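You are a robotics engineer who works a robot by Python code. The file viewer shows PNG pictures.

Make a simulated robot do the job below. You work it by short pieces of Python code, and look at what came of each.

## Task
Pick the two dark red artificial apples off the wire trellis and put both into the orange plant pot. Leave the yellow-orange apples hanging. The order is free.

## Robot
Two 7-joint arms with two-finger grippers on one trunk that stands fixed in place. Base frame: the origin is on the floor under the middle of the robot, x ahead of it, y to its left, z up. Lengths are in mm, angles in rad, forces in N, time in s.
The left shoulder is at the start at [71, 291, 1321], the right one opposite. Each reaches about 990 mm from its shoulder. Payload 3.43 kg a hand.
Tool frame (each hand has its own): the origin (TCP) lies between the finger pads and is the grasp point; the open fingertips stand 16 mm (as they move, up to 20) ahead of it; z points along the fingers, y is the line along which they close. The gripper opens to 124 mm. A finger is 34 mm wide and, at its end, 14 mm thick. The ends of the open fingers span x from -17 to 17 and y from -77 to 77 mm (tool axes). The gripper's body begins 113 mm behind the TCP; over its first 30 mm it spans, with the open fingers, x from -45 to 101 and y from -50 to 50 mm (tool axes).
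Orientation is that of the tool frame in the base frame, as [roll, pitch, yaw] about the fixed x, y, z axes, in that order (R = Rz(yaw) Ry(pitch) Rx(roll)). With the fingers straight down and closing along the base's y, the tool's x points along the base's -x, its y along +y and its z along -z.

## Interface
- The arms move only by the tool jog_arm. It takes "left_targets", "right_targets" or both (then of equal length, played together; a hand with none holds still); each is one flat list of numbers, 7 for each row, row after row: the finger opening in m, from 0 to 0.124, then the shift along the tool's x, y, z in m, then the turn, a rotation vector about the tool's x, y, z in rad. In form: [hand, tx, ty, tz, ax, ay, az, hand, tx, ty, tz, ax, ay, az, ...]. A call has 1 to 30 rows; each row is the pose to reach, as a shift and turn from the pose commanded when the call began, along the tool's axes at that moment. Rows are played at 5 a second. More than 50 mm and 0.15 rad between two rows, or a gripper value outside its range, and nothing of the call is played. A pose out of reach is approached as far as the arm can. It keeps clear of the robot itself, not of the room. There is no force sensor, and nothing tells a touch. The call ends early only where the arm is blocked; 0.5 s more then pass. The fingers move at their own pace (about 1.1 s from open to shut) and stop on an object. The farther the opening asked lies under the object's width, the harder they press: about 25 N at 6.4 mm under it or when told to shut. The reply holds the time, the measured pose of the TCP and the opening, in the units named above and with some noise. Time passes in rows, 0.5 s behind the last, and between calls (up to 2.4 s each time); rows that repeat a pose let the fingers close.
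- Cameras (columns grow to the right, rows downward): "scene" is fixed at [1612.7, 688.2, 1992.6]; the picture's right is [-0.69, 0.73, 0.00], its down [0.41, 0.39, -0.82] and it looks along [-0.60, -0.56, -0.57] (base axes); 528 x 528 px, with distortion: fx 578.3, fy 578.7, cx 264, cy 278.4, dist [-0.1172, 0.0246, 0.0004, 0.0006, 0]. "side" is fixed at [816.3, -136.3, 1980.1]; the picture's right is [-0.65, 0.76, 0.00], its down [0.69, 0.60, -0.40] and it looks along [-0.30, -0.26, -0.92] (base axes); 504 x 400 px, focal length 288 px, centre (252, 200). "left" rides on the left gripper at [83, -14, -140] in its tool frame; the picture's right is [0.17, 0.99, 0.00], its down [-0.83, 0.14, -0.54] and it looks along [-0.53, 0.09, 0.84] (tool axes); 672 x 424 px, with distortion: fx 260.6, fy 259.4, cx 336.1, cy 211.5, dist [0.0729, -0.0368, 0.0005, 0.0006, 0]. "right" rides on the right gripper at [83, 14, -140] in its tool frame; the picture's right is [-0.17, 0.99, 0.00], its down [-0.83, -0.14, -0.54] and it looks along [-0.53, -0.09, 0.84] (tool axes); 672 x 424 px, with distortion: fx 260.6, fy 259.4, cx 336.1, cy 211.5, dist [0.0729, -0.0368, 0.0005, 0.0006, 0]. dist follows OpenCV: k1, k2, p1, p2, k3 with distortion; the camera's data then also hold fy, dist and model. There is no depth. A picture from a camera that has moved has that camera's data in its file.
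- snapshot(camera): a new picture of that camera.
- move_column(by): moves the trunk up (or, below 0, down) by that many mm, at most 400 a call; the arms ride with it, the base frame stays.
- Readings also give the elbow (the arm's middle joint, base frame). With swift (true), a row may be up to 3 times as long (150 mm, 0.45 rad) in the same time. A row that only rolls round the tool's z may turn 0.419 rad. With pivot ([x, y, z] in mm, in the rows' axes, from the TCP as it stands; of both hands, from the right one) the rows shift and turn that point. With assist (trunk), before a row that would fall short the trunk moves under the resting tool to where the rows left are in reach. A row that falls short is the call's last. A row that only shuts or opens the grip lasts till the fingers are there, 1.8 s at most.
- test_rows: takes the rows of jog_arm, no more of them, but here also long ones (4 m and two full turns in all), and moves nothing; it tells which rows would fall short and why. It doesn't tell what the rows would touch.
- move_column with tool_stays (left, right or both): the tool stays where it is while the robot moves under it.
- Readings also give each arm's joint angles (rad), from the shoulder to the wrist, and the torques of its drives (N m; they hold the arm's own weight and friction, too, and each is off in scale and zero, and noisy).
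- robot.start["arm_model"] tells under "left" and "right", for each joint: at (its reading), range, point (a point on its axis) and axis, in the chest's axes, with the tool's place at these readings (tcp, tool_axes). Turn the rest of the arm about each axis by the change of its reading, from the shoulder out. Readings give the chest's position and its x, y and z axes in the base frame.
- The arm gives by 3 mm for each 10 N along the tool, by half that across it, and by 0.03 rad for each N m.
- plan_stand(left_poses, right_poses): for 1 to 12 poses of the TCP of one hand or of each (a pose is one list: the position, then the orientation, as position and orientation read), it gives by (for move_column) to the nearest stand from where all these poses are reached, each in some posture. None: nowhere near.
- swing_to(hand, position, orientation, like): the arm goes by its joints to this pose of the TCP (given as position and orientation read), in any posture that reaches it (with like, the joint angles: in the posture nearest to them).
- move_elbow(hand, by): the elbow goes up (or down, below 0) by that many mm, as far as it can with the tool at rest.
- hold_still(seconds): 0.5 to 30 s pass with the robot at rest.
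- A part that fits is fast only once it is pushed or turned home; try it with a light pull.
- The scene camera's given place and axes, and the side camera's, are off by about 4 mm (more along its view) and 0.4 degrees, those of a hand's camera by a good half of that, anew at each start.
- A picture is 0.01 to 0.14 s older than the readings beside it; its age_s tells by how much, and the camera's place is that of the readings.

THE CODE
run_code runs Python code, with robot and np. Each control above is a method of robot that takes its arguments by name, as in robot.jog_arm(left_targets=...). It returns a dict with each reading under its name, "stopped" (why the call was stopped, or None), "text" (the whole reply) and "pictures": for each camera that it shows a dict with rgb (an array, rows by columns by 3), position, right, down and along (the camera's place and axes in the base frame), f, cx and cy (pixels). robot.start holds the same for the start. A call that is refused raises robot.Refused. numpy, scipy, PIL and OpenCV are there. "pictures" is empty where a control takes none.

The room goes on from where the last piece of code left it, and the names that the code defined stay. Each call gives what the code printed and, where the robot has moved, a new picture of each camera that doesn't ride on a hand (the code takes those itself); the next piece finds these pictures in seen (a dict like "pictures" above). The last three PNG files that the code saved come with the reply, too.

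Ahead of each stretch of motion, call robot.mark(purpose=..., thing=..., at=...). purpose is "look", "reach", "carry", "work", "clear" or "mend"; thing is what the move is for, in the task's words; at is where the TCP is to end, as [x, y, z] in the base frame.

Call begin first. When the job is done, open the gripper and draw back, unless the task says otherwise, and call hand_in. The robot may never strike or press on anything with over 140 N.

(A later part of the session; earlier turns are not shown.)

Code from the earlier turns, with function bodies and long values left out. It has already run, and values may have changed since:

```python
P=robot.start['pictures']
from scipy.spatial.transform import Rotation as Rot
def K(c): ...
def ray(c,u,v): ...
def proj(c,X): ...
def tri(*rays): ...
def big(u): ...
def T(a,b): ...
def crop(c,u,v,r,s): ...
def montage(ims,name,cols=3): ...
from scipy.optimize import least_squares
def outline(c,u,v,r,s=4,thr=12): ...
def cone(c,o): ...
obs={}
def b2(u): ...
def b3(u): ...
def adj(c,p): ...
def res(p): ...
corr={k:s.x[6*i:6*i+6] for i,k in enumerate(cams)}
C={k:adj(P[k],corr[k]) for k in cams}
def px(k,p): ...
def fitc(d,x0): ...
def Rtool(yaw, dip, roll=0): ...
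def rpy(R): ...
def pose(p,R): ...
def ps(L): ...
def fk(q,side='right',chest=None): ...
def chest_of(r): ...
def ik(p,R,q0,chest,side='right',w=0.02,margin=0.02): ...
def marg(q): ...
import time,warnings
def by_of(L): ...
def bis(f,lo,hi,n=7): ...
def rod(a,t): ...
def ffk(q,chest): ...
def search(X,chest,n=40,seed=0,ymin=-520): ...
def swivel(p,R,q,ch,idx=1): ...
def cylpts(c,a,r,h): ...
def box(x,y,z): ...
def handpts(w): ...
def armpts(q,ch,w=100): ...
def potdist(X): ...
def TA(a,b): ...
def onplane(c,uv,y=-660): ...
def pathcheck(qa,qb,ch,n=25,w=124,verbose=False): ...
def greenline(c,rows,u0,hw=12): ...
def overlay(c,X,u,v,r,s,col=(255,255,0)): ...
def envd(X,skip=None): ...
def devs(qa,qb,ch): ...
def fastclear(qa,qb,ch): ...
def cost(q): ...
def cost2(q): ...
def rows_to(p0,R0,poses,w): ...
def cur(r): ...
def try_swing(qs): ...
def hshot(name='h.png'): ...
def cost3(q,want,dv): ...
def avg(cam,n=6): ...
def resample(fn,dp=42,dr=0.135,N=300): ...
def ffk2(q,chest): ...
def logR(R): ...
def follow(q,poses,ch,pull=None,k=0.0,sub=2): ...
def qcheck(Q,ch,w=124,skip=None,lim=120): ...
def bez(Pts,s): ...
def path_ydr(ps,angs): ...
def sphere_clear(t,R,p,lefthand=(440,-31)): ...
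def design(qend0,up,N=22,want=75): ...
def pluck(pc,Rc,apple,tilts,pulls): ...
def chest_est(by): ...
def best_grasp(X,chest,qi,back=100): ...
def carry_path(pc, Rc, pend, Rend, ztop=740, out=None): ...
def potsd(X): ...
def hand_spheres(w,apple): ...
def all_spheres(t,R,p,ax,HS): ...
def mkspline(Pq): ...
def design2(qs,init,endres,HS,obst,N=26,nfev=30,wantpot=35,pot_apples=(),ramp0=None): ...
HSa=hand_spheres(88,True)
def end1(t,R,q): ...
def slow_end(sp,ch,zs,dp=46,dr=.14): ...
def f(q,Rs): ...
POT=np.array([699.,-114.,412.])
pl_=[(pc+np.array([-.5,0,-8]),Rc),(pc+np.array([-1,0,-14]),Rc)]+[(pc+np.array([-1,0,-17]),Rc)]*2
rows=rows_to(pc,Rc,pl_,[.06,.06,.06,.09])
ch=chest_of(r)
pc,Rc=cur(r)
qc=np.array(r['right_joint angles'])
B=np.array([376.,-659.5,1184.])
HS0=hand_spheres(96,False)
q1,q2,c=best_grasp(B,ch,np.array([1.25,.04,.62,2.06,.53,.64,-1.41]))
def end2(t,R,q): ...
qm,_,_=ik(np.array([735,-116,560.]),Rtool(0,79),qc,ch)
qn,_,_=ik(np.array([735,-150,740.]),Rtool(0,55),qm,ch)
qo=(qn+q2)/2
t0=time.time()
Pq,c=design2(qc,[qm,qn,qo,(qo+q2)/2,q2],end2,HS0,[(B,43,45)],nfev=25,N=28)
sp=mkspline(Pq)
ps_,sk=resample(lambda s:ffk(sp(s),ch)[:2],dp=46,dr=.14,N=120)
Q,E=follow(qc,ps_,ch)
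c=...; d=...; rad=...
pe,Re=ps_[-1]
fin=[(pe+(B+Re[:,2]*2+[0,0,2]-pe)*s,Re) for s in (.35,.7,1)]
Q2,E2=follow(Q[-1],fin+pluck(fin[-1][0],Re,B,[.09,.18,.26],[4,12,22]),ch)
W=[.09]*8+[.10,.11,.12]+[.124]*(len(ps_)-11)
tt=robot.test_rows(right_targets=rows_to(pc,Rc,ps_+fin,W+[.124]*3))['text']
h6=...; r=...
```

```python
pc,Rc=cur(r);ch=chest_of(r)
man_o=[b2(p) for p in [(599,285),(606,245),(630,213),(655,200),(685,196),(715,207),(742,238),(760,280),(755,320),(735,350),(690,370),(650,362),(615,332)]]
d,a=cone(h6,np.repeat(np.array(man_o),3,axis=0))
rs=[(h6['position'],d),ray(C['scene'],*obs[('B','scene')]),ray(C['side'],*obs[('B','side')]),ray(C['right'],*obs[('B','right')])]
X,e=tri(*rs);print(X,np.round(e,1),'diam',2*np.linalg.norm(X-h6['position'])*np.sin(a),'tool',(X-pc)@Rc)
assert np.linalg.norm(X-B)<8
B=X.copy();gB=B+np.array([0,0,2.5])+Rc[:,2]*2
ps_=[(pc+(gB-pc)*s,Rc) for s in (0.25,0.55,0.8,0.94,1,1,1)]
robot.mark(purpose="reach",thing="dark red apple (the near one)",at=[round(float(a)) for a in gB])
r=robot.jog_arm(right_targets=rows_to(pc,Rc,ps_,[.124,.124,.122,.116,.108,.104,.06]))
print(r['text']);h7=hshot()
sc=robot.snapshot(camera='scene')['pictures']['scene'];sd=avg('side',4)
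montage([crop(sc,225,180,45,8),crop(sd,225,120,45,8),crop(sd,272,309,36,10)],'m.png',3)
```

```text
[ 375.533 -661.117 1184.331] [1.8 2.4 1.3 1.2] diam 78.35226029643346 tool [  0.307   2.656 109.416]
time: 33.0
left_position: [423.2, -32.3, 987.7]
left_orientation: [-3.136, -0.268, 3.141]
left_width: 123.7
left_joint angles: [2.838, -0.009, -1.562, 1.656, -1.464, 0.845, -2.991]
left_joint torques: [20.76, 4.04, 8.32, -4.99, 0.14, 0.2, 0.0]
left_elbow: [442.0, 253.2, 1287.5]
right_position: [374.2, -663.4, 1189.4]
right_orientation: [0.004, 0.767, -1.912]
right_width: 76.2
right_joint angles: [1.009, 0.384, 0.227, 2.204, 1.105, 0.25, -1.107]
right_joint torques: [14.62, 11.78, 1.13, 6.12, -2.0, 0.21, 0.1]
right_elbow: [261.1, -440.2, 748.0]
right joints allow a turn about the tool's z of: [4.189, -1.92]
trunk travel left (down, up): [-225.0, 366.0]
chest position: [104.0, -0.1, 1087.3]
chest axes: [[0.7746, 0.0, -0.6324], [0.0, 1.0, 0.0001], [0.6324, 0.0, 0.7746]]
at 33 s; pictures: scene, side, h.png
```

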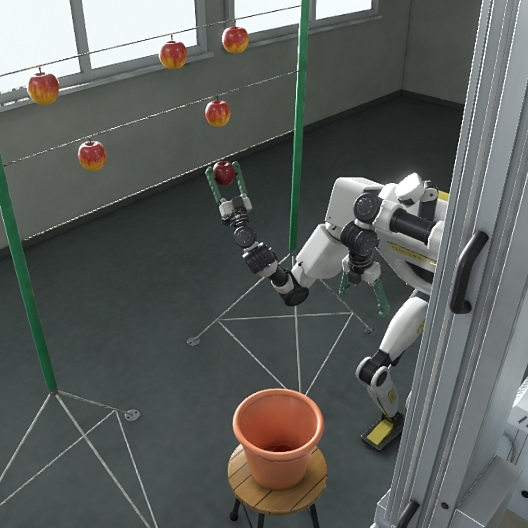

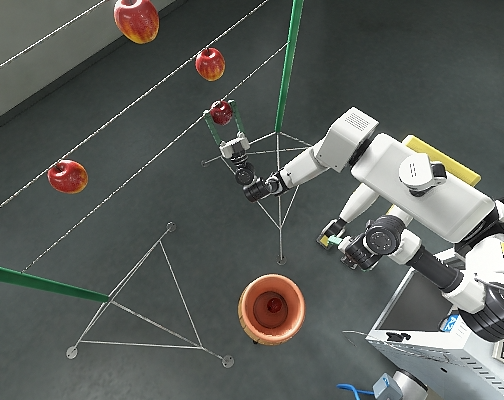

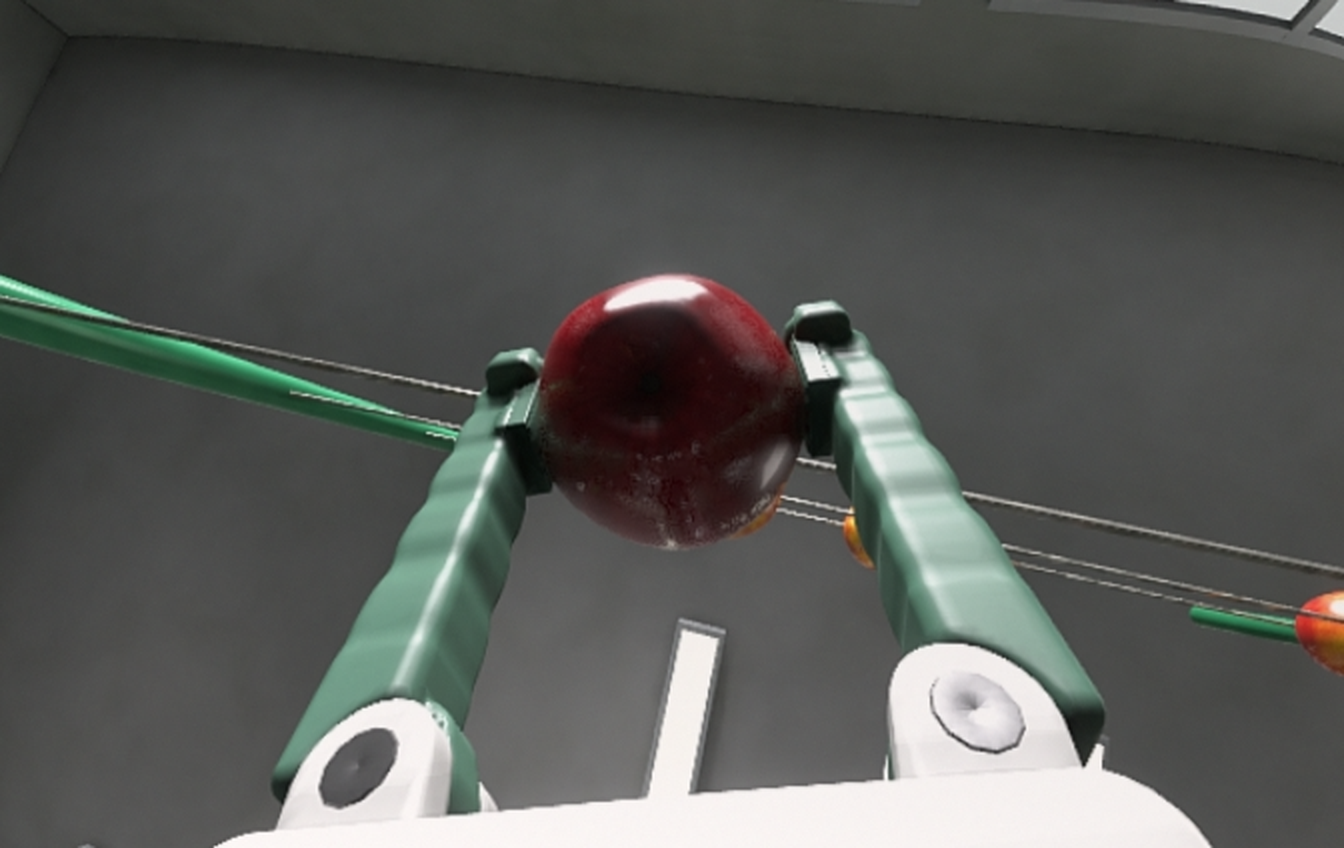

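```python
pc,Rc=cur(r);qB=np.array(r['right_joint angles'])
ps_=pluck(pc,Rc,B,[.04,.09,.14,.19,.23,.26],[1.5,4,7.5,12,17,22])
Q,E=follow(qB,ps_,ch);print(Q[-1],E.max(),qcheck(Q,ch,78,'B'))
tt=robot.test_rows(right_targets=rows_to(pc,Rc,ps_,0.06))['text'];print(tt)
assert tt.startswith('every') and E.max()<1
robot.mark(purpose="work",thing="dark red apple (the near one): pick it off the wire",at=[round(float(a)) for a in ps_[-1][0]])
r=robot.jog_arm(right_targets=rows_to(pc,Rc,ps_,0.06))
print(r['text']);h8=hshot()
sc=robot.snapshot(camera='scene')['pictures']['scene'];sd=avg('side',3)
sdb=dict(sd);sdb['rgb']=np.clip(sd['rgb'].astype(float)*1.7,0,255).astype(np.uint8)
montage([crop(sc,228,180,36,8),crop(sd,225,120,36,8),crop(sdb,270,309,24,12)],'m2.png',3)
```

```text
[ 1.186  0.224  0.137  2.253  1.209  0.237 -1.293] 0.00010706213357444988 {'wire': (27, 'fing', 0)}
every row is in reach
time: 34.6
left_position: [423.2, -32.3, 987.7]
left_orientation: [-3.136, -0.268, 3.141]
left_width: 123.7
left_joint angles: [2.836, -0.009, -1.562, 1.656, -1.463, 0.845, -2.991]
left_joint torques: [20.45, 4.17, 8.16, -4.72, 0.19, 0.19, 0.01]
left_elbow: [442.0, 253.2, 1287.5]
right_position: [380.5, -646.0, 1167.5]
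right_orientation: [0.01, 1.026, -1.908]
right_width: 76.2
right_joint angles: [1.187, 0.23, 0.126, 2.246, 1.222, 0.241, -1.286]
right_joint torques: [16.55, 8.7, -0.09, 4.81, -2.52, 0.15, 0.13]
right_elbow: [327.3, -384.4, 764.4]
right joints allow a turn about the tool's z of: [4.189, -1.571]
trunk travel left (down, up): [-225.0, 366.0]
chest position: [103.8, -0.2, 1087.9]
chest axes: [[0.7749, 0.0001, -0.632], [0.0, 1.0, 0.0002], [0.632, -0.0001, 0.7749]]
at 35 s; pictures: scene, side, h.png, m2.png
```

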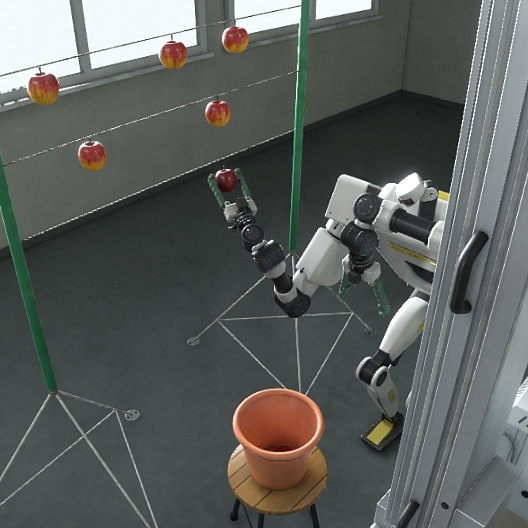

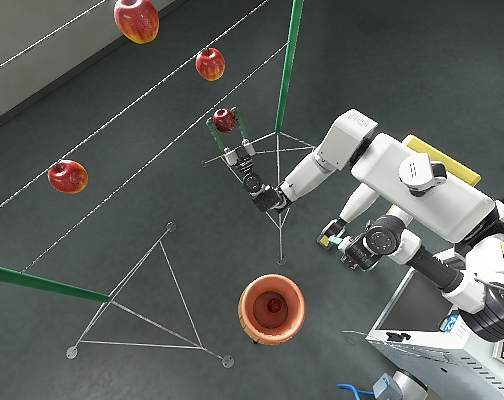

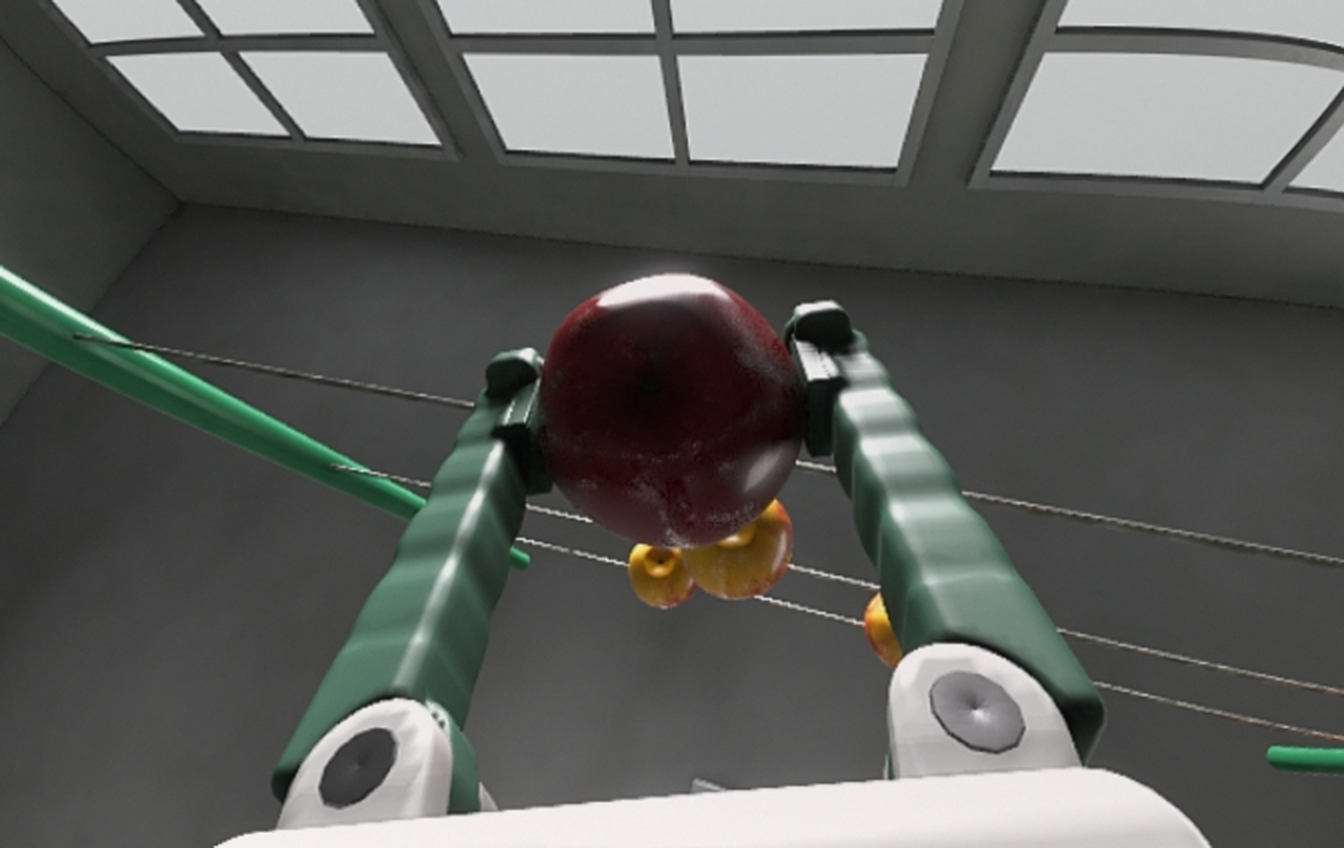

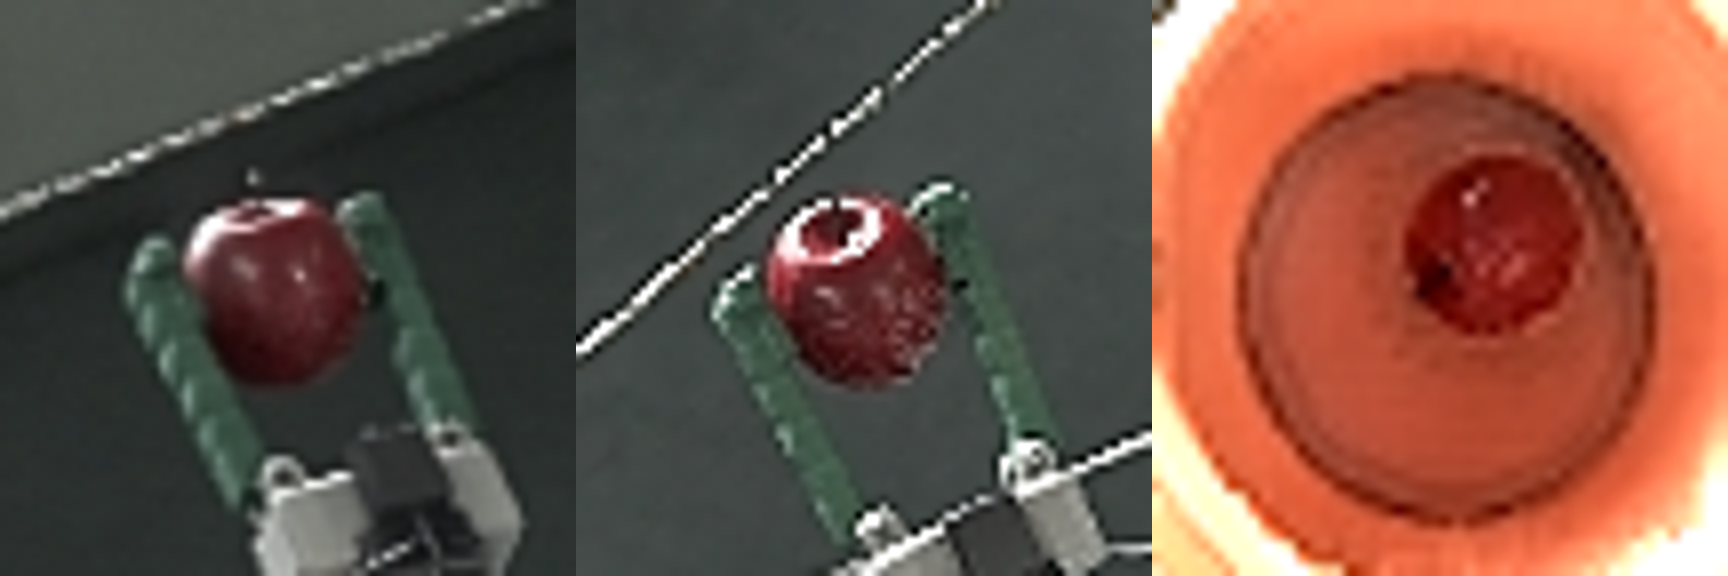

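```python
sdc=adj(sd,corr['side'])
def atz(c,uv,z):
    o,d=ray(c,*uv);return o+d*(z-o[2])/d[2]
pxx=lambda x,y:((x-1152+.5)/12-.5+246,(y+.5)/12-.5+285)
a1=atz(sdc,pxx(1496,245),450);fc=atz(sdc,pxx(1448,300),412);print(a1,fc)
A1=a1-fc*[1,1,0]+POT*[1,1,0];print('first apple',A1,A1-POT)
ch=chest_of(r);pc,Rc=cur(r);qc=np.array(r['right_joint angles'])
segs=[((95,412),(119,615),5),((119,615),(129,635),5),((129,635),(129.01,635),11)]
HSb=hand_spheres(90,True)
u=(POT-A1)[:2];u/=np.linalg.norm(u);print(u)
for off in (36,40,44):
  for dip in (90,86,82):
    p=np.r_[POT[:2]+u*off,456];R=Rtool(np.degrees(np.arctan2(u[1],u[0])),dip)
    q,e1,e2=ik(p,R,[1.48,-.26,-.08,.44,.32,-1.22,0],ch)
    c,rad=all_spheres(*ffk2(q,ch),HSb);d=potsd(c)-rad
    print(off,dip,'err %.1f'%e1,q.round(2),'fing %.0f body %.0f cam %.0f apple %.0f arm %.0f'%(d[:12].min(),d[12:20].min(),d[20:24].min(),d[25],d[-8:].min()),'gap to first %.0f'%(np.linalg.norm(p-A1)-78))
```

```text
[ 677.938 -110.652  450.   ] [ 704.923 -111.696  412.   ]
first apple [ 672.016 -112.956  450.   ] [-26.984   1.044  38.   ]
[ 0.999 -0.039]
36 90 err 0.1 [ 1.59 -0.25 -0.11  0.23  0.16 -1.16  0.15] fing 15 body 20 cam 35 apple 18 arm 43 gap to first -15
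36 86 err 0.0 [ 1.44 -0.26 -0.13  0.51  0.35 -1.21 -0.02] fing 15 body 27 cam 26 apple 18 arm 24 gap to first -15
36 82 err 0.0 [ 1.35 -0.25 -0.17  0.67  0.39 -1.21 -0.05] fing 14 body 35 cam 17 apple 18 arm 7 gap to first -15
40 90 err 1.5 [ 1.62 -0.23 -0.15  0.18  0.02 -1.13  0.29] fing 13 body 17 cam 37 apple 15 arm 43 gap to first -11
40 86 err 0.0 [ 1.47 -0.26 -0.12  0.46  0.33 -1.19 -0.01] fing 12 body 24 cam 29 apple 14 arm 28 gap to first -11
40 82 err 0.0 [ 1.37 -0.25 -0.16  0.63  0.38 -1.2  -0.04] fing 12 body 32 cam 20 apple 14 arm 10 gap to first -11
44 90 err 3.7 [ 1.63 -0.23 -0.16  0.18  0.01 -1.13  0.3 ] fing 11 body 16 cam 39 apple 13 arm 43 gap to first -7
44 86 err 0.0 [ 1.5  -0.26 -0.11  0.41  0.3  -1.16  0.01] fing 9 body 21 cam 33 apple 10 arm 32 gap to first -7
44 82 err 0.0 [ 1.39 -0.26 -0.15  0.6   0.37 -1.18 -0.04] fing 9 body 28 cam 24 apple 10 arm 14 gap to first -7
at 35 s; pictures: none, as the robot has not moved
```

```python
pend=np.r_[POT[:2]+u*43,457]
def end3(t,R,q):
    return np.r_[(t-pend)/.5,(u@R[:2,1])*30,max(0,.4-q[3])*30,max(0,abs(q[4])-.6)*5]
qe,_,_=ik(pend,Rtool(-2,87),[1.48,-.26,-.08,.44,.32,-1.22,0],ch)
init=[(qc+np.array([.79,.06,-.27,2.32,1.3,.38,-1.06]))/2,[0.7,0.3,-0.35,2.24,1.17,-0.3,-0.6],[0.95,0.05,-0.62,2.1,0.6,-1.3,0.02],[1.25,-0.24,-0.26,1.15,0.57,-1.7,-0.19],qe]
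t0=time.time()
Pq,c=design2(qc,init,end3,HSb,[],nfev=25,N=28,wantpot=38)
sp=mkspline(Pq);print(c,time.time()-t0);print(Pq.round(2))
ps_=slow_end(sp,ch,[640,606,574,546,524,510,503])
Q,E=follow(qc,ps_,ch);print(len(ps_),E.max(),qcheck(Q,ch,90,'B'))
for i,(p,R) in enumerate(ps_):
    t,R_,pp,ax=ffk2(Q[i],ch);c,rad=all_spheres(t,R_,pp,ax,HSb);d=potsd(c)-rad
    print(i,p.round(),R[:,2].round(2),Q[i].round(2),pp[3].round(),'pot hand %.0f arm %.0f'%(d[:-8].min(),d[-8:].min()),'rot %.2f'%np.linalg.norm(logR(Rc.T@R)))
print(ffk(sp(1),ch)[:2],np.linalg.norm(ps_[-1][0]-A1))
```

```text
24.641556579699902 16.91843605041504
[[ 1.19  0.23  0.13  2.25  1.22  0.24 -1.29]
 [ 1.05 -0.06 -0.1   2.42  1.28  0.16 -1.3 ]
 [ 0.51  0.07 -0.28  2.32  1.21 -0.23 -0.75]
 [ 0.83 -0.1  -0.53  2.24  0.86 -1.24 -0.39]
 [ 1.3  -0.31 -0.15  1.01  0.83 -1.63 -0.51]
 [ 1.51 -0.28 -0.02  0.4   0.41 -1.14 -0.13]]
25 0.0035499935993220048 {'wire': (80, 'fing', 0), 'pot': (14, 'fing', 23)}
0 [ 407. -625. 1137.] [-0.18 -0.86  0.47] [ 1.14  0.15  0.06  2.29  1.23  0.21 -1.28] [ 315. -349.  748.] pot hand 456 arm 257 rot 0.14
1 [ 432. -604. 1106.] [-0.06 -0.9   0.43] [ 1.08  0.08  0.    2.33  1.24  0.17 -1.26] [ 297. -322.  734.] pot hand 424 arm 256 rot 0.28
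2 [ 457. -584. 1075.] [ 0.07 -0.92  0.39] [ 1.01  0.03 -0.05  2.35  1.24  0.12 -1.21] [ 273. -302.  721.] pot hand 393 arm 264 rot 0.42
3 [ 482. -564. 1043.] [ 0.2  -0.92  0.35] [ 0.94  0.   -0.1   2.37  1.23  0.06 -1.15] [ 248. -288.  711.] pot hand 357 arm 269 rot 0.56
4 [ 506. -545. 1011.] [ 0.33 -0.9   0.3 ] [ 0.87 -0.01 -0.14  2.37  1.21 -0.01 -1.09] [ 222. -281.  703.] pot hand 323 arm 254 rot 0.70
5 [ 530. -524.  977.] [ 0.45 -0.86  0.24] [ 0.81 -0.02 -0.18  2.36  1.19 -0.09 -1.01] [ 198. -278.  697.] pot hand 290 arm 242 rot 0.84
6 [ 551. -502.  944.] [ 0.56 -0.81  0.17] [ 0.75 -0.02 -0.21  2.35  1.17 -0.17 -0.93] [ 176. -277.  694.] pot hand 259 arm 233 rot 0.98
7 [ 571. -476.  911.] [ 0.66 -0.75  0.1 ] [ 0.71 -0.02 -0.24  2.34  1.14 -0.26 -0.86] [ 160. -277.  691.] pot hand 231 arm 226 rot 1.12
8 [ 589. -448.  882.] [ 0.74 -0.67  0.02] [ 0.68 -0.02 -0.27  2.32  1.12 -0.35 -0.79] [ 149. -276.  691.] pot hand 205 arm 221 rot 1.25
9 [ 606. -415.  856.] [ 0.81 -0.59 -0.06] [ 0.67 -0.02 -0.3   2.31  1.09 -0.45 -0.73] [ 143. -274.  690.] pot hand 178 arm 217 rot 1.39
10 [ 623. -379.  834.] [ 0.86 -0.49 -0.14] [ 0.67 -0.03 -0.33  2.29  1.06 -0.55 -0.68] [ 143. -270.  690.] pot hand 155 arm 213 rot 1.53
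11 [ 638. -341.  815.] [ 0.89 -0.39 -0.22] [ 0.68 -0.04 -0.35  2.27  1.03 -0.65 -0.63] [ 148. -264.  691.] pot hand 135 arm 208 rot 1.66
12 [ 653. -301.  797.] [ 0.91 -0.28 -0.3 ] [ 0.7  -0.06 -0.37  2.23  1.   -0.76 -0.59] [ 157. -257.  692.] pot hand 119 arm 200 rot 1.79
13 [ 668. -262.  779.] [ 0.91 -0.18 -0.38] [ 0.74 -0.08 -0.38  2.18  0.97 -0.87 -0.55] [ 171. -248.  695.] pot hand 94 arm 190 rot 1.91
14 [ 683. -223.  759.] [ 0.88 -0.09 -0.47] [ 0.79 -0.11 -0.38  2.11  0.93 -0.98 -0.53] [ 189. -237.  699.] pot hand 73 arm 177 rot 2.02
15 [ 699. -189.  734.] [ 0.83 -0.01 -0.56] [ 0.85 -0.15 -0.37  2.01  0.91 -1.1  -0.53] [ 211. -223.  707.] pot hand 58 arm 161 rot 2.13
16 [ 713. -162.  705.] [ 0.75  0.05 -0.66] [ 0.92 -0.18 -0.35  1.89  0.92 -1.2  -0.54] [ 237. -211.  716.] pot hand 37 arm 143 rot 2.22
17 [ 723. -144.  673.] [ 0.65  0.08 -0.76] [ 0.99 -0.2  -0.33  1.74  0.92 -1.29 -0.54] [ 262. -203.  727.] pot hand 28 arm 124 rot 2.30
18 [ 731. -131.  640.] [ 0.54  0.1  -0.84] [ 1.07 -0.22 -0.3   1.58  0.91 -1.36 -0.54] [ 287. -197.  740.] pot hand 26 arm 107 rot 2.37
19 [ 735. -122.  606.] [ 0.41  0.11 -0.9 ] [ 1.14 -0.25 -0.26  1.4   0.88 -1.41 -0.52] [ 311. -189.  756.] pot hand 26 arm 92 rot 2.43
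20 [ 737. -116.  574.] [ 0.29  0.1  -0.95] [ 1.22 -0.27 -0.21  1.21  0.84 -1.43 -0.5 ] [ 334. -182.  773.] pot hand 26 arm 79 rot 2.49
21 [ 737. -115.  546.] [ 0.19  0.09 -0.98] [ 1.29 -0.29 -0.15  1.03  0.8  -1.42 -0.47] [ 354. -178.  791.] pot hand 23 arm 70 rot 2.52
22 [ 736. -115.  524.] [ 0.13  0.07 -0.99] [ 1.35 -0.3  -0.11  0.87  0.75 -1.38 -0.44] [ 370. -175.  805.] pot hand 21 arm 62 rot 2.54
23 [ 736. -115.  510.] [ 0.1   0.06 -0.99] [ 1.38 -0.3  -0.08  0.77  0.71 -1.35 -0.4 ] [ 380. -174.  815.] pot hand 20 arm 58 rot 2.55
24 [ 736. -116.  503.] [ 0.08  0.05 -1.  ] [ 1.4  -0.3  -0.06  0.72  0.68 -1.32 -0.39] [ 385. -174.  820.] pot hand 19 arm 55 rot 2.55
(array([ 741.82 , -115.64 ,  457.054]), array([[-0.997,  0.041,  0.067],
       [ 0.043,  0.999,  0.023],
       [-0.066,  0.026, -0.997]])) 83.15676376914259
at 35 s; pictures: none, as the robot has not moved
```

```python
ps_=slow_end(sp,ch,[640,606,574,548,528,517])
rows=rows_to(pc,Rc,ps_,0.06)
tt=robot.test_rows(right_targets=rows)['text'];print(len(ps_),tt)
if tt.startswith('every'):
    robot.mark(purpose="carry",thing="dark red apple (the near one) into the orange plant pot",at=[742,-116,457])
    r=robot.jog_arm(right_targets=rows);print(r['text']);h9=hshot()
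```

```text
24 every row is in reach
time: 39.8
left_position: [423.2, -32.2, 987.7]
left_orientation: [-3.136, -0.268, 3.141]
left_width: 123.7
left_joint angles: [2.838, -0.009, -1.562, 1.656, -1.464, 0.845, -2.991]
left_joint torques: [20.06, 4.11, 8.51, -5.22, 0.21, 0.21, -0.04]
left_elbow: [442.0, 253.2, 1287.5]
right_position: [736.4, -115.8, 517.7]
right_orientation: [3.07, 0.108, 3.086]
right_width: 76.2
right_joint angles: [1.363, -0.3, -0.098, 0.833, 0.745, -1.372, -0.435]
right_joint torques: [25.38, -6.09, -2.32, 10.51, -0.34, -0.28, 0.08]
right_elbow: [374.3, -176.3, 810.9]
right joints allow a turn about the tool's z of: [0.349, -5.76]
trunk travel left (down, up): [-225.0, 366.0]
chest position: [104.0, 0.0, 1087.7]
chest axes: [[0.7748, 0.0, -0.6322], [0.0, 1.0, 0.0], [0.6322, 0.0, 0.7748]]
at 40 s; pictures: scene, side, h.png
```

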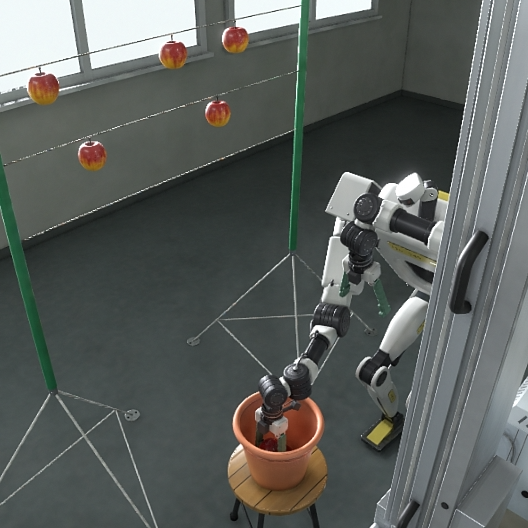

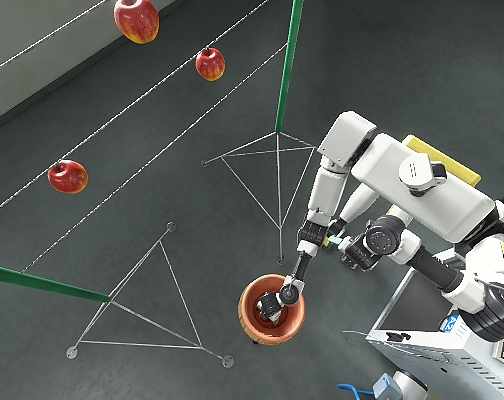

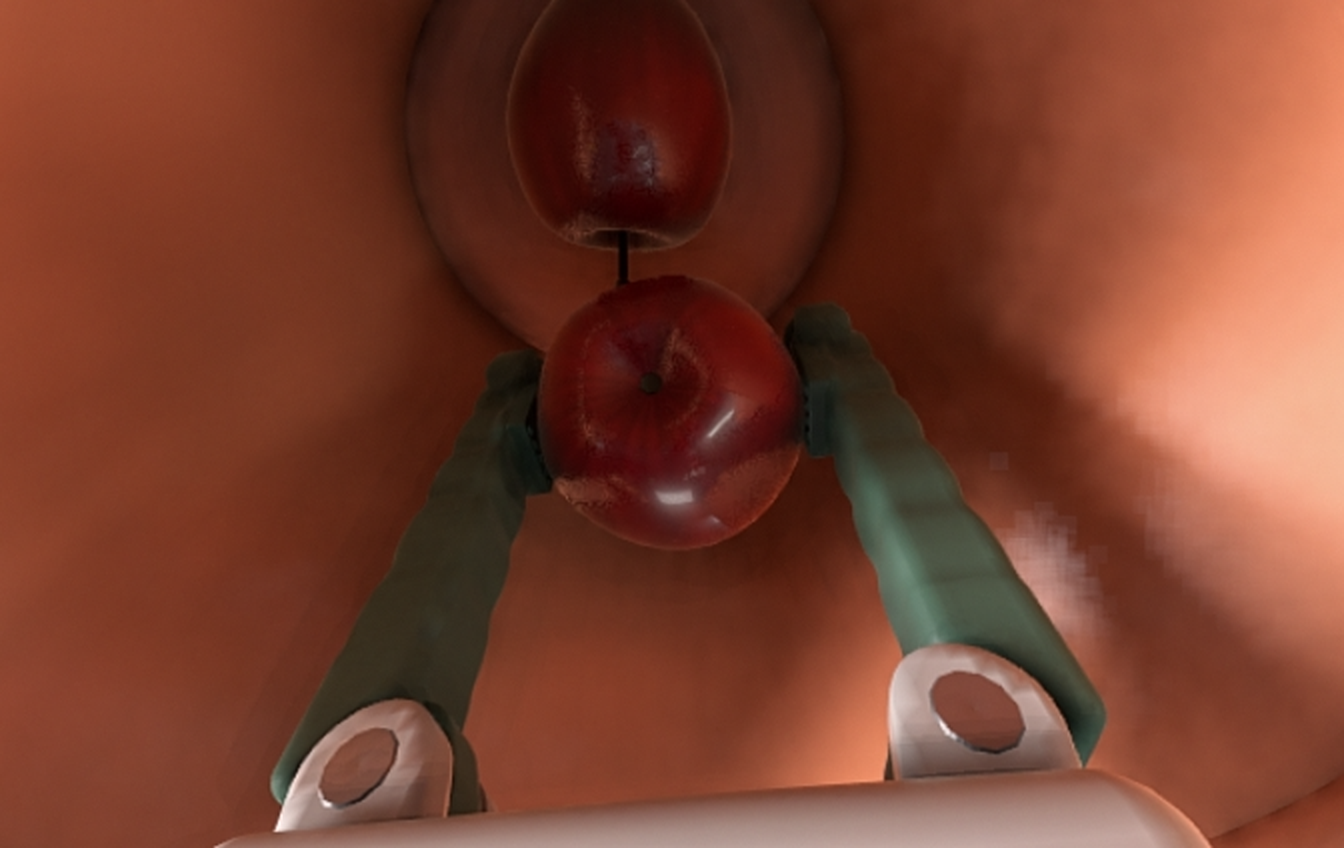

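```python
pc,Rc=cur(r);ch=chest_of(r);qc=np.array(r['right_joint angles'])
ring=[b2(p) for p in [(428,8),(408,90),(408,160),(430,245),(470,305),(520,340),(815,5),(843,90),(840,170),(815,255),(780,305)]]
Rh=[ray(h9,*p) for p in ring]
s=least_squares(lambda q:f(np.r_[q,89.],Rh),[700,-115,412]);print('floor',s.x)
for nm,p,z in [('left',(508,125),450),('right',(732,130),450),('top face',(622,249),445),('stem',(624,283),452),('stem root',(622,232),452)]:
    print(nm,(atz(h9,b2(p),z)-POT).round())
ap=[b2(p) for p in [(540,400),(555,340),(600,297),(660,276),(720,285),(770,325),(803,400),(790,475),(745,528),(680,549),(600,527),(553,475)]]
d,a=cone(h9,np.repeat(np.array(ap),3,axis=0))
for dia in (78,80,82): X=h9['position']+d*dia/2/np.sin(a);print(dia,X-POT,(X-pc)@Rc)
Rend=ffk(sp(1),ch)[1];dv=logR(Rc.T@Rend)
pe=np.array([743.,-115.,466.])
pl_=[(pc+(pe-pc)*[min(1,s*1.6),s,s],Rc@Rot.from_rotvec(dv*s).as_matrix()) for s in (.25,.5,.7,.86,.96,1,1)]
Q,E=follow(qc,pl_,ch)
for q in Q:
    c,rad=all_spheres(*ffk2(q,ch),hand_spheres(93,True));d=potsd(c)-rad
    print(q.round(2),'fing %.0f body %.0f cam %.0f apple %.0f arm %.0f'%(d[:12].min(),d[12:20].min(),d[20:24].min(),d[25],d[-8:].min()))
```

```text
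floor [ 697.725 -114.316  414.371]
left [-40. -33.  38.]
right [-22.  39.  38.]
top face [ 9. -8. 33.]
stem [ 20. -11.  40.]
stem root [ 1. -6. 40.]
78 [ 32.201  -0.844 113.689] [ 4.352  1.272 -8.438]
80 [ 34.609  -1.094 110.504] [ 2.292  0.912 -5.028]
82 [ 37.017  -1.344 107.319] [ 0.231  0.551 -1.618]
[ 1.39 -0.31 -0.06  0.74  0.69 -1.31 -0.4 ] fing 16 body 29 cam 35 apple 19 arm 56
[ 1.43 -0.31 -0.02  0.64  0.64 -1.26 -0.36] fing 13 body 25 cam 36 apple 15 arm 51
[ 1.46 -0.31 -0.    0.55  0.6  -1.21 -0.32] fing 11 body 22 cam 37 apple 13 arm 48
[ 1.49 -0.3   0.01  0.48  0.56 -1.17 -0.28] fing 10 body 21 cam 36 apple 12 arm 45
[ 1.51 -0.3   0.02  0.43  0.53 -1.15 -0.25] fing 9 body 20 cam 36 apple 11 arm 43
[ 1.52 -0.3   0.02  0.41  0.52 -1.14 -0.24] fing 9 body 20 cam 36 apple 11 arm 43
[ 1.52 -0.3   0.02  0.41  0.52 -1.14 -0.24] fing 9 body 20 cam 36 apple 11 arm 43
at 40 s; pictures: none, as the robot has not moved
```

```python
ang=np.radians(16);Rend=Rtool(16,87);dv=logR(Rc.T@Rend)
pe=np.r_[POT[:2]+43*np.array([np.cos(ang),np.sin(ang)]),460.]
pl_=[(pc+(pe-pc)*[min(1,s*1.8),min(1,s*1.8),s],Rc@Rot.from_rotvec(dv*min(1,s*1.5)).as_matrix()) for s in (.2,.42,.62,.78,.9,.97,1,1)]
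Q,E=follow(qc,pl_,ch);print(E.max(),dv)
for q in Q:
    c,rad=all_spheres(*ffk2(q,ch),hand_spheres(91,True));d=potsd(c)-rad
    print(q.round(2),'fing %.0f body %.0f cam %.0f apple %.0f arm %.0f'%(d[:12].min(),d[12:20].min(),d[20:24].min(),d[25],d[-8:].min()))
rows=rows_to(pc,Rc,pl_,[.06]*7+[.091])
tt=robot.test_rows(right_targets=rows)['text'];print(tt)
if tt.startswith('every') and E.max()<1 and d.min()>7:
    robot.mark(purpose="carry",thing="dark red apple (the near one) onto the floor of the orange plant pot",at=[round(float(a)) for a in pe])
    r=robot.jog_arm(right_targets=rows);print(r['text']);h10=hshot()
```

```text
2.4854086615270067e-05 [ 0.044  0.067 -0.332]
[ 1.39 -0.3  -0.08  0.74  0.66 -1.33 -0.45] fing 17 body 32 cam 35 apple 21 arm 55
[ 1.44 -0.3  -0.08  0.63  0.57 -1.29 -0.46] fing 14 body 27 cam 35 apple 17 arm 50
[ 1.48 -0.3  -0.07  0.51  0.49 -1.25 -0.46] fing 12 body 23 cam 36 apple 14 arm 46
[ 1.51 -0.3  -0.06  0.44  0.44 -1.2  -0.44] fing 12 body 21 cam 36 apple 13 arm 43
[ 1.53 -0.29 -0.05  0.38  0.4  -1.17 -0.4 ] fing 11 body 21 cam 35 apple 12 arm 40
[ 1.54 -0.29 -0.05  0.34  0.38 -1.14 -0.38] fing 10 body 20 cam 35 apple 11 arm 39
[ 1.55 -0.29 -0.04  0.32  0.36 -1.13 -0.37] fing 10 body 20 cam 35 apple 11 arm 39
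[ 1.55 -0.29 -0.04  0.32  0.36 -1.13 -0.37] fing 10 body 20 cam 35 apple 11 arm 39
every row is in reach
time: 41.6
left_position: [423.2, -32.2, 987.7]
left_orientation: [-3.136, -0.268, 3.141]
left_width: 123.7
left_joint angles: [2.836, -0.009, -1.562, 1.656, -1.464, 0.845, -2.991]
left_joint torques: [20.63, 4.02, 8.43, -5.03, 0.09, 0.19, 0.01]
left_elbow: [438.9, 255.8, 1287.0]
right_position: [738.5, -101.0, 459.7]
right_orientation: [-3.138, 0.047, -2.855]
right_width: 91.6
right_joint angles: [1.545, -0.291, -0.054, 0.33, 0.365, -1.143, -0.37]
right_joint torques: [27.23, -4.82, -0.9, 9.94, -0.27, -0.29, 0.06]
right_elbow: [417.6, -177.8, 857.7]
right joints allow a turn about the tool's z of: [3.491, -3.491]
trunk travel left (down, up): [-225.0, 366.0]
chest position: [103.9, 0.0, 1087.7]
chest axes: [[0.7748, 0.0, -0.6322], [0.0, 1.0, 0.0], [0.6322, 0.0, 0.7748]]
at 42 s; pictures: scene, side, h.png
```

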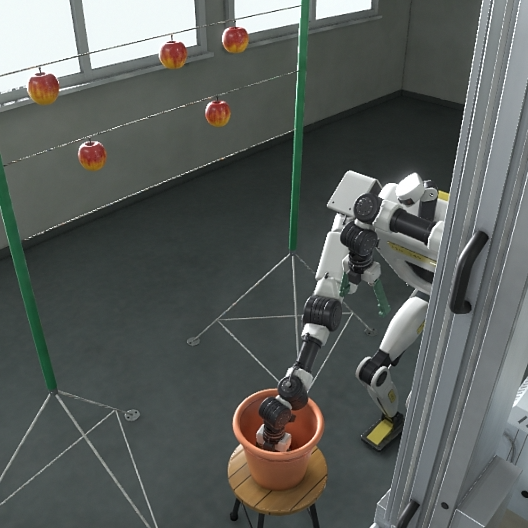

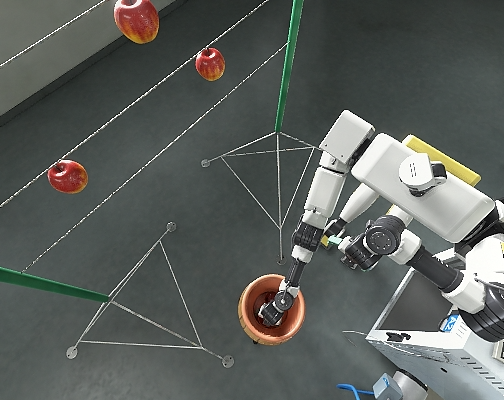

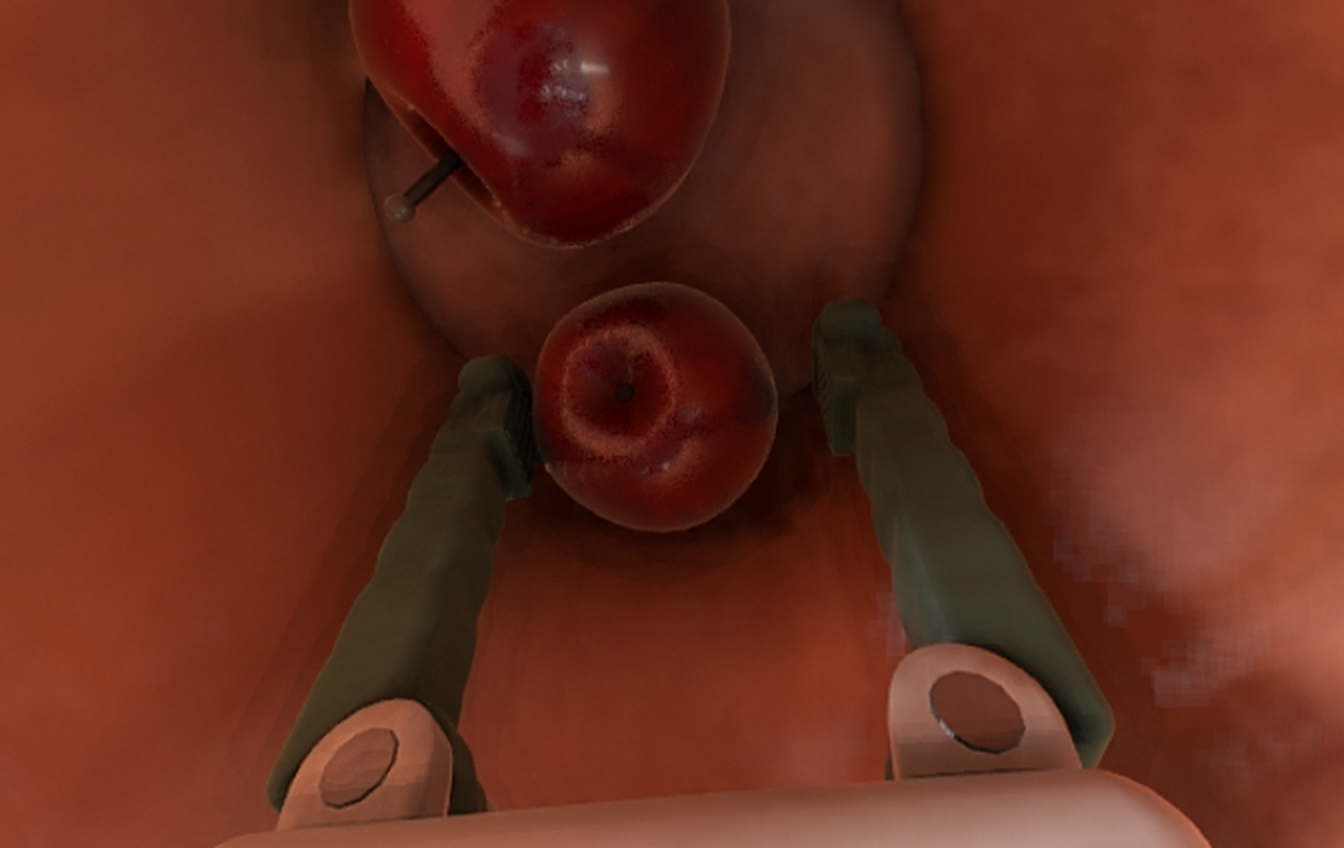

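```python
pc,Rc=cur(r);ch=chest_of(r);qc=np.array(r['right_joint angles'])
HS0=hand_spheres(94,False)
pfin=np.array([660,-300,800.])
def end4(t,R,q): return np.r_[(t-pfin)/8,R[2,1]*5]
init=[[1.28,-0.26,-0.2,1.1,0.55,-1.6,-0.35],[1.05,-0.15,-0.35,1.7,0.65,-1.45,-0.3],[0.9,0,-0.45,2.0,0.7,-1.15,-0.25],[0.8,0.12,-0.5,2.12,0.85,-0.9,-0.25]]
Pq,c=design2(qc,init,end4,HS0,[],nfev=25,N=18)
sp=mkspline(Pq)
ps_,sk=resample(lambda s:ffk(sp(s),ch)[:2],dp=42,dr=.135,N=120)
ps_=[ffk(sp(sk[0]*.45),ch)[:2]]+ps_
Q,E=follow(qc,ps_,ch);print(len(ps_),E.max(),qcheck(Q,ch,94,'A'));ok=True
for i,(p,R) in enumerate(ps_):
    t,R_,pp,ax=ffk2(Q[i],ch);c,rad=all_spheres(t,R_,pp,ax,HS0);d=potsd(c)-rad;ok&=d.min()>9
    print(i,p.round(),R[:,2].round(2),Q[i].round(2),'pot hand %.0f arm %.0f'%(d[:-8].min(),d[-8:].min()))
W=[.091 if p[2]<715 else .124 for p,_ in ps_]
rows=rows_to(pc,Rc,ps_,W)
tt=robot.test_rows(right_targets=rows)['text'];print(tt)
if tt.startswith('every') and ok and E.max()<1:
    robot.mark(purpose="clear",thing="orange plant pot",at=[round(float(a)) for a in ps_[-1][0]])
    r=robot.jog_arm(right_targets=rows);print(r['text'])
    sd=avg('side',3);sc=robot.snapshot(camera='scene')['pictures']['scene']
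    sdb=dict(sd);sdb['rgb']=np.clip(sd['rgb'].astype(float)*1.4,0,255).astype(np.uint8)
    montage([crop(P['side'],272,309,40,8),crop(sdb,272,309,40,8),crop(P['scene'],278,445,64,5),crop(sc,278,445,64,5)],'m3.png',2)
```

```text
12 0.00012462492470303825 {'pot': (9, 'fing', 0)}
0 [ 733. -104.  474.] [ 0.04  0.03 -1.  ] [ 1.47 -0.29 -0.06  0.51  0.47 -1.25 -0.5 ] pot hand 15 arm 41
1 [ 729. -109.  497.] [ 0.05  0.06 -1.  ] [ 1.39 -0.28 -0.1   0.72  0.56 -1.37 -0.59] pot hand 19 arm 49
2 [ 726. -114.  536.] [ 0.1   0.09 -0.99] [ 1.32 -0.25 -0.18  0.97  0.66 -1.5  -0.66] pot hand 22 arm 66
3 [ 724. -118.  574.] [ 0.16  0.1  -0.98] [ 1.27 -0.21 -0.26  1.16  0.73 -1.6  -0.68] pot hand 25 arm 85
4 [ 720. -123.  613.] [ 0.23  0.12 -0.97] [ 1.23 -0.16 -0.34  1.34  0.78 -1.67 -0.67] pot hand 28 arm 105
5 [ 715. -133.  650.] [ 0.3   0.13 -0.94] [ 1.21 -0.09 -0.4   1.5   0.82 -1.74 -0.65] pot hand 29 arm 126
6 [ 707. -151.  683.] [ 0.37  0.14 -0.92] [ 1.19 -0.02 -0.43  1.66  0.84 -1.78 -0.63] pot hand 29 arm 146
7 [ 698. -177.  711.] [ 0.43  0.15 -0.89] [ 1.17  0.05 -0.43  1.79  0.85 -1.82 -0.62] pot hand 41 arm 165
8 [ 690. -206.  735.] [ 0.49  0.14 -0.86] [ 1.14  0.11 -0.41  1.9   0.86 -1.84 -0.61] pot hand 66 arm 184
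9 [ 682. -237.  757.] [ 0.54  0.13 -0.83] [ 1.12  0.16 -0.38  2.    0.87 -1.86 -0.62] pot hand 97 arm 203
10 [ 672. -268.  778.] [ 0.59  0.11 -0.8 ] [ 1.1   0.22 -0.34  2.09  0.88 -1.87 -0.63] pot hand 110 arm 224
11 [ 660. -299.  799.] [ 0.63  0.09 -0.77] [ 1.08  0.27 -0.29  2.17  0.89 -1.88 -0.63] pot hand 129 arm 246
every row is in reach
time: 45.2
left_position: [423.3, -32.1, 987.5]
left_orientation: [-3.134, -0.268, 3.14]
left_width: 123.7
left_joint angles: [2.836, -0.009, -1.562, 1.656, -1.463, 0.843, -2.991]
left_joint torques: [21.49, 3.13, 8.29, -5.17, 0.04, 0.28, -0.04]
left_elbow: [440.5, 258.0, 1287.1]
right_position: [658.3, -300.6, 798.8]
right_orientation: [-3.126, 0.699, -2.97]
right_width: 123.5
right_joint angles: [1.077, 0.291, -0.314, 2.178, 0.949, -1.888, -0.656]
right_joint torques: [18.09, 5.64, 3.16, 7.68, -0.71, 0.38, 0.09]
right_elbow: [288.6, -391.0, 743.8]
right joints allow a turn about the tool's z of: [3.665, -2.443]
trunk travel left (down, up): [-225.0, 366.0]
chest position: [104.0, 0.2, 1087.9]
chest axes: [[0.7749, -0.0001, -0.6321], [0.0, 1.0, -0.0002], [0.6321, 0.0001, 0.7749]]
at 45 s; pictures: scene, side, m3.png
```

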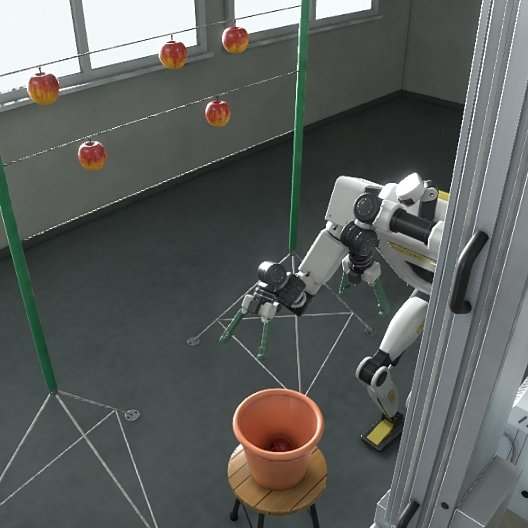

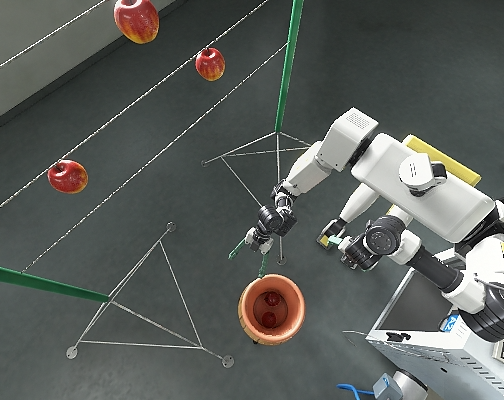

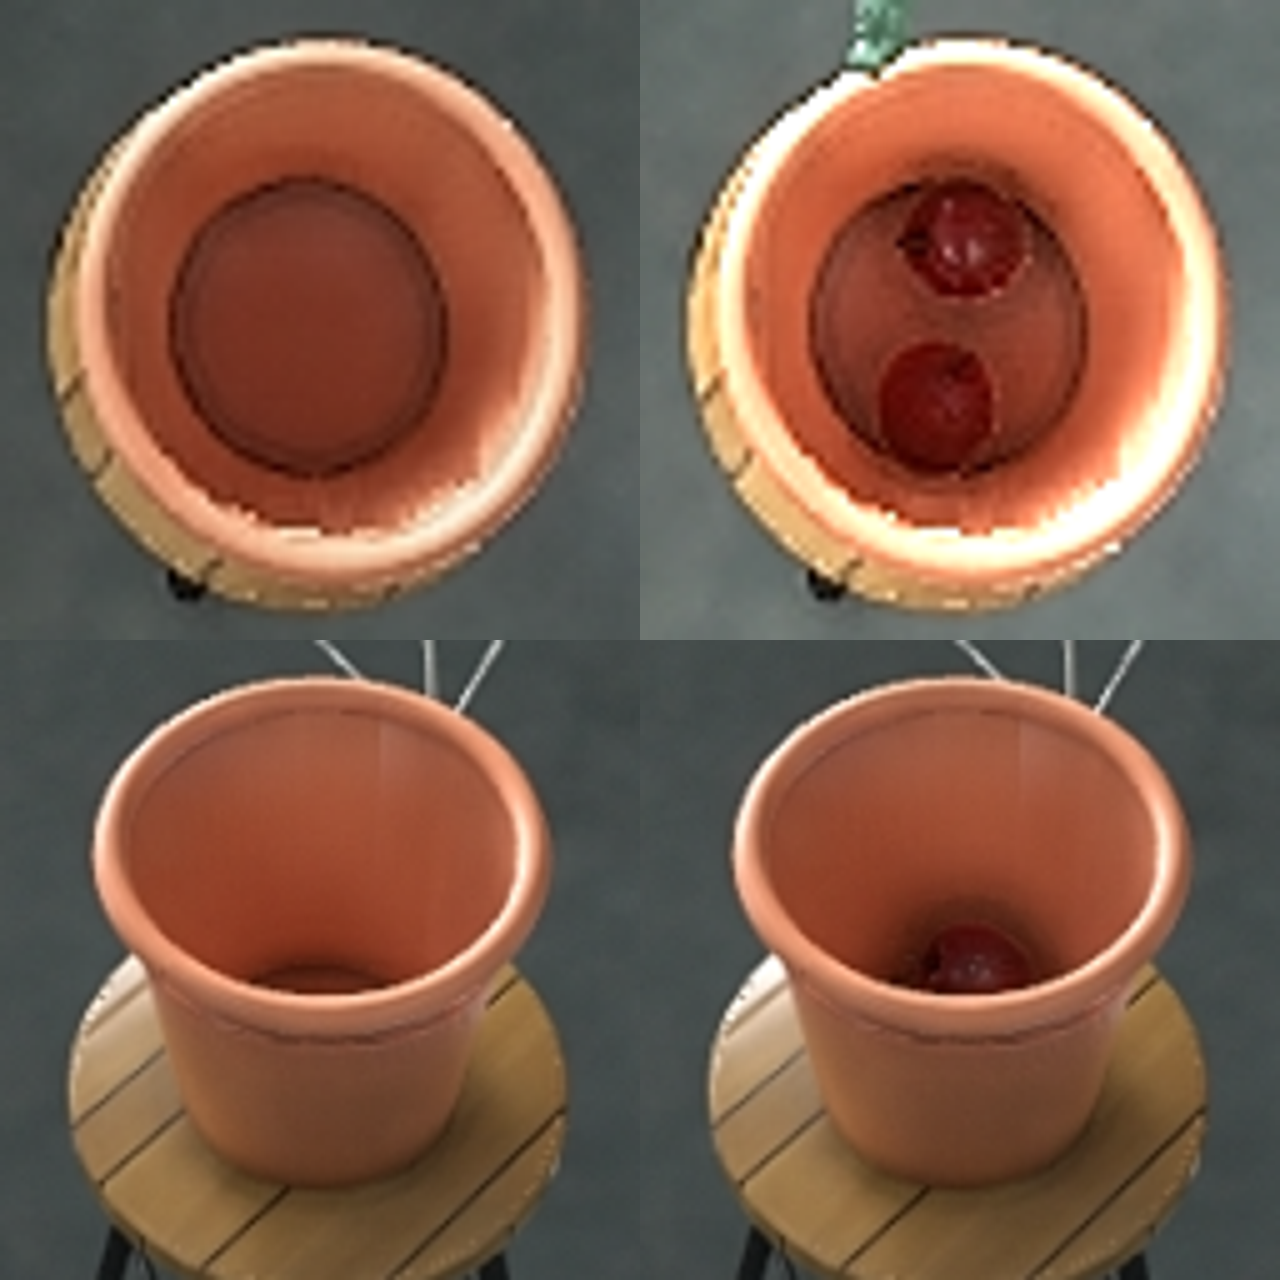

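Request:
hand_in()

```text
Handed in.
```

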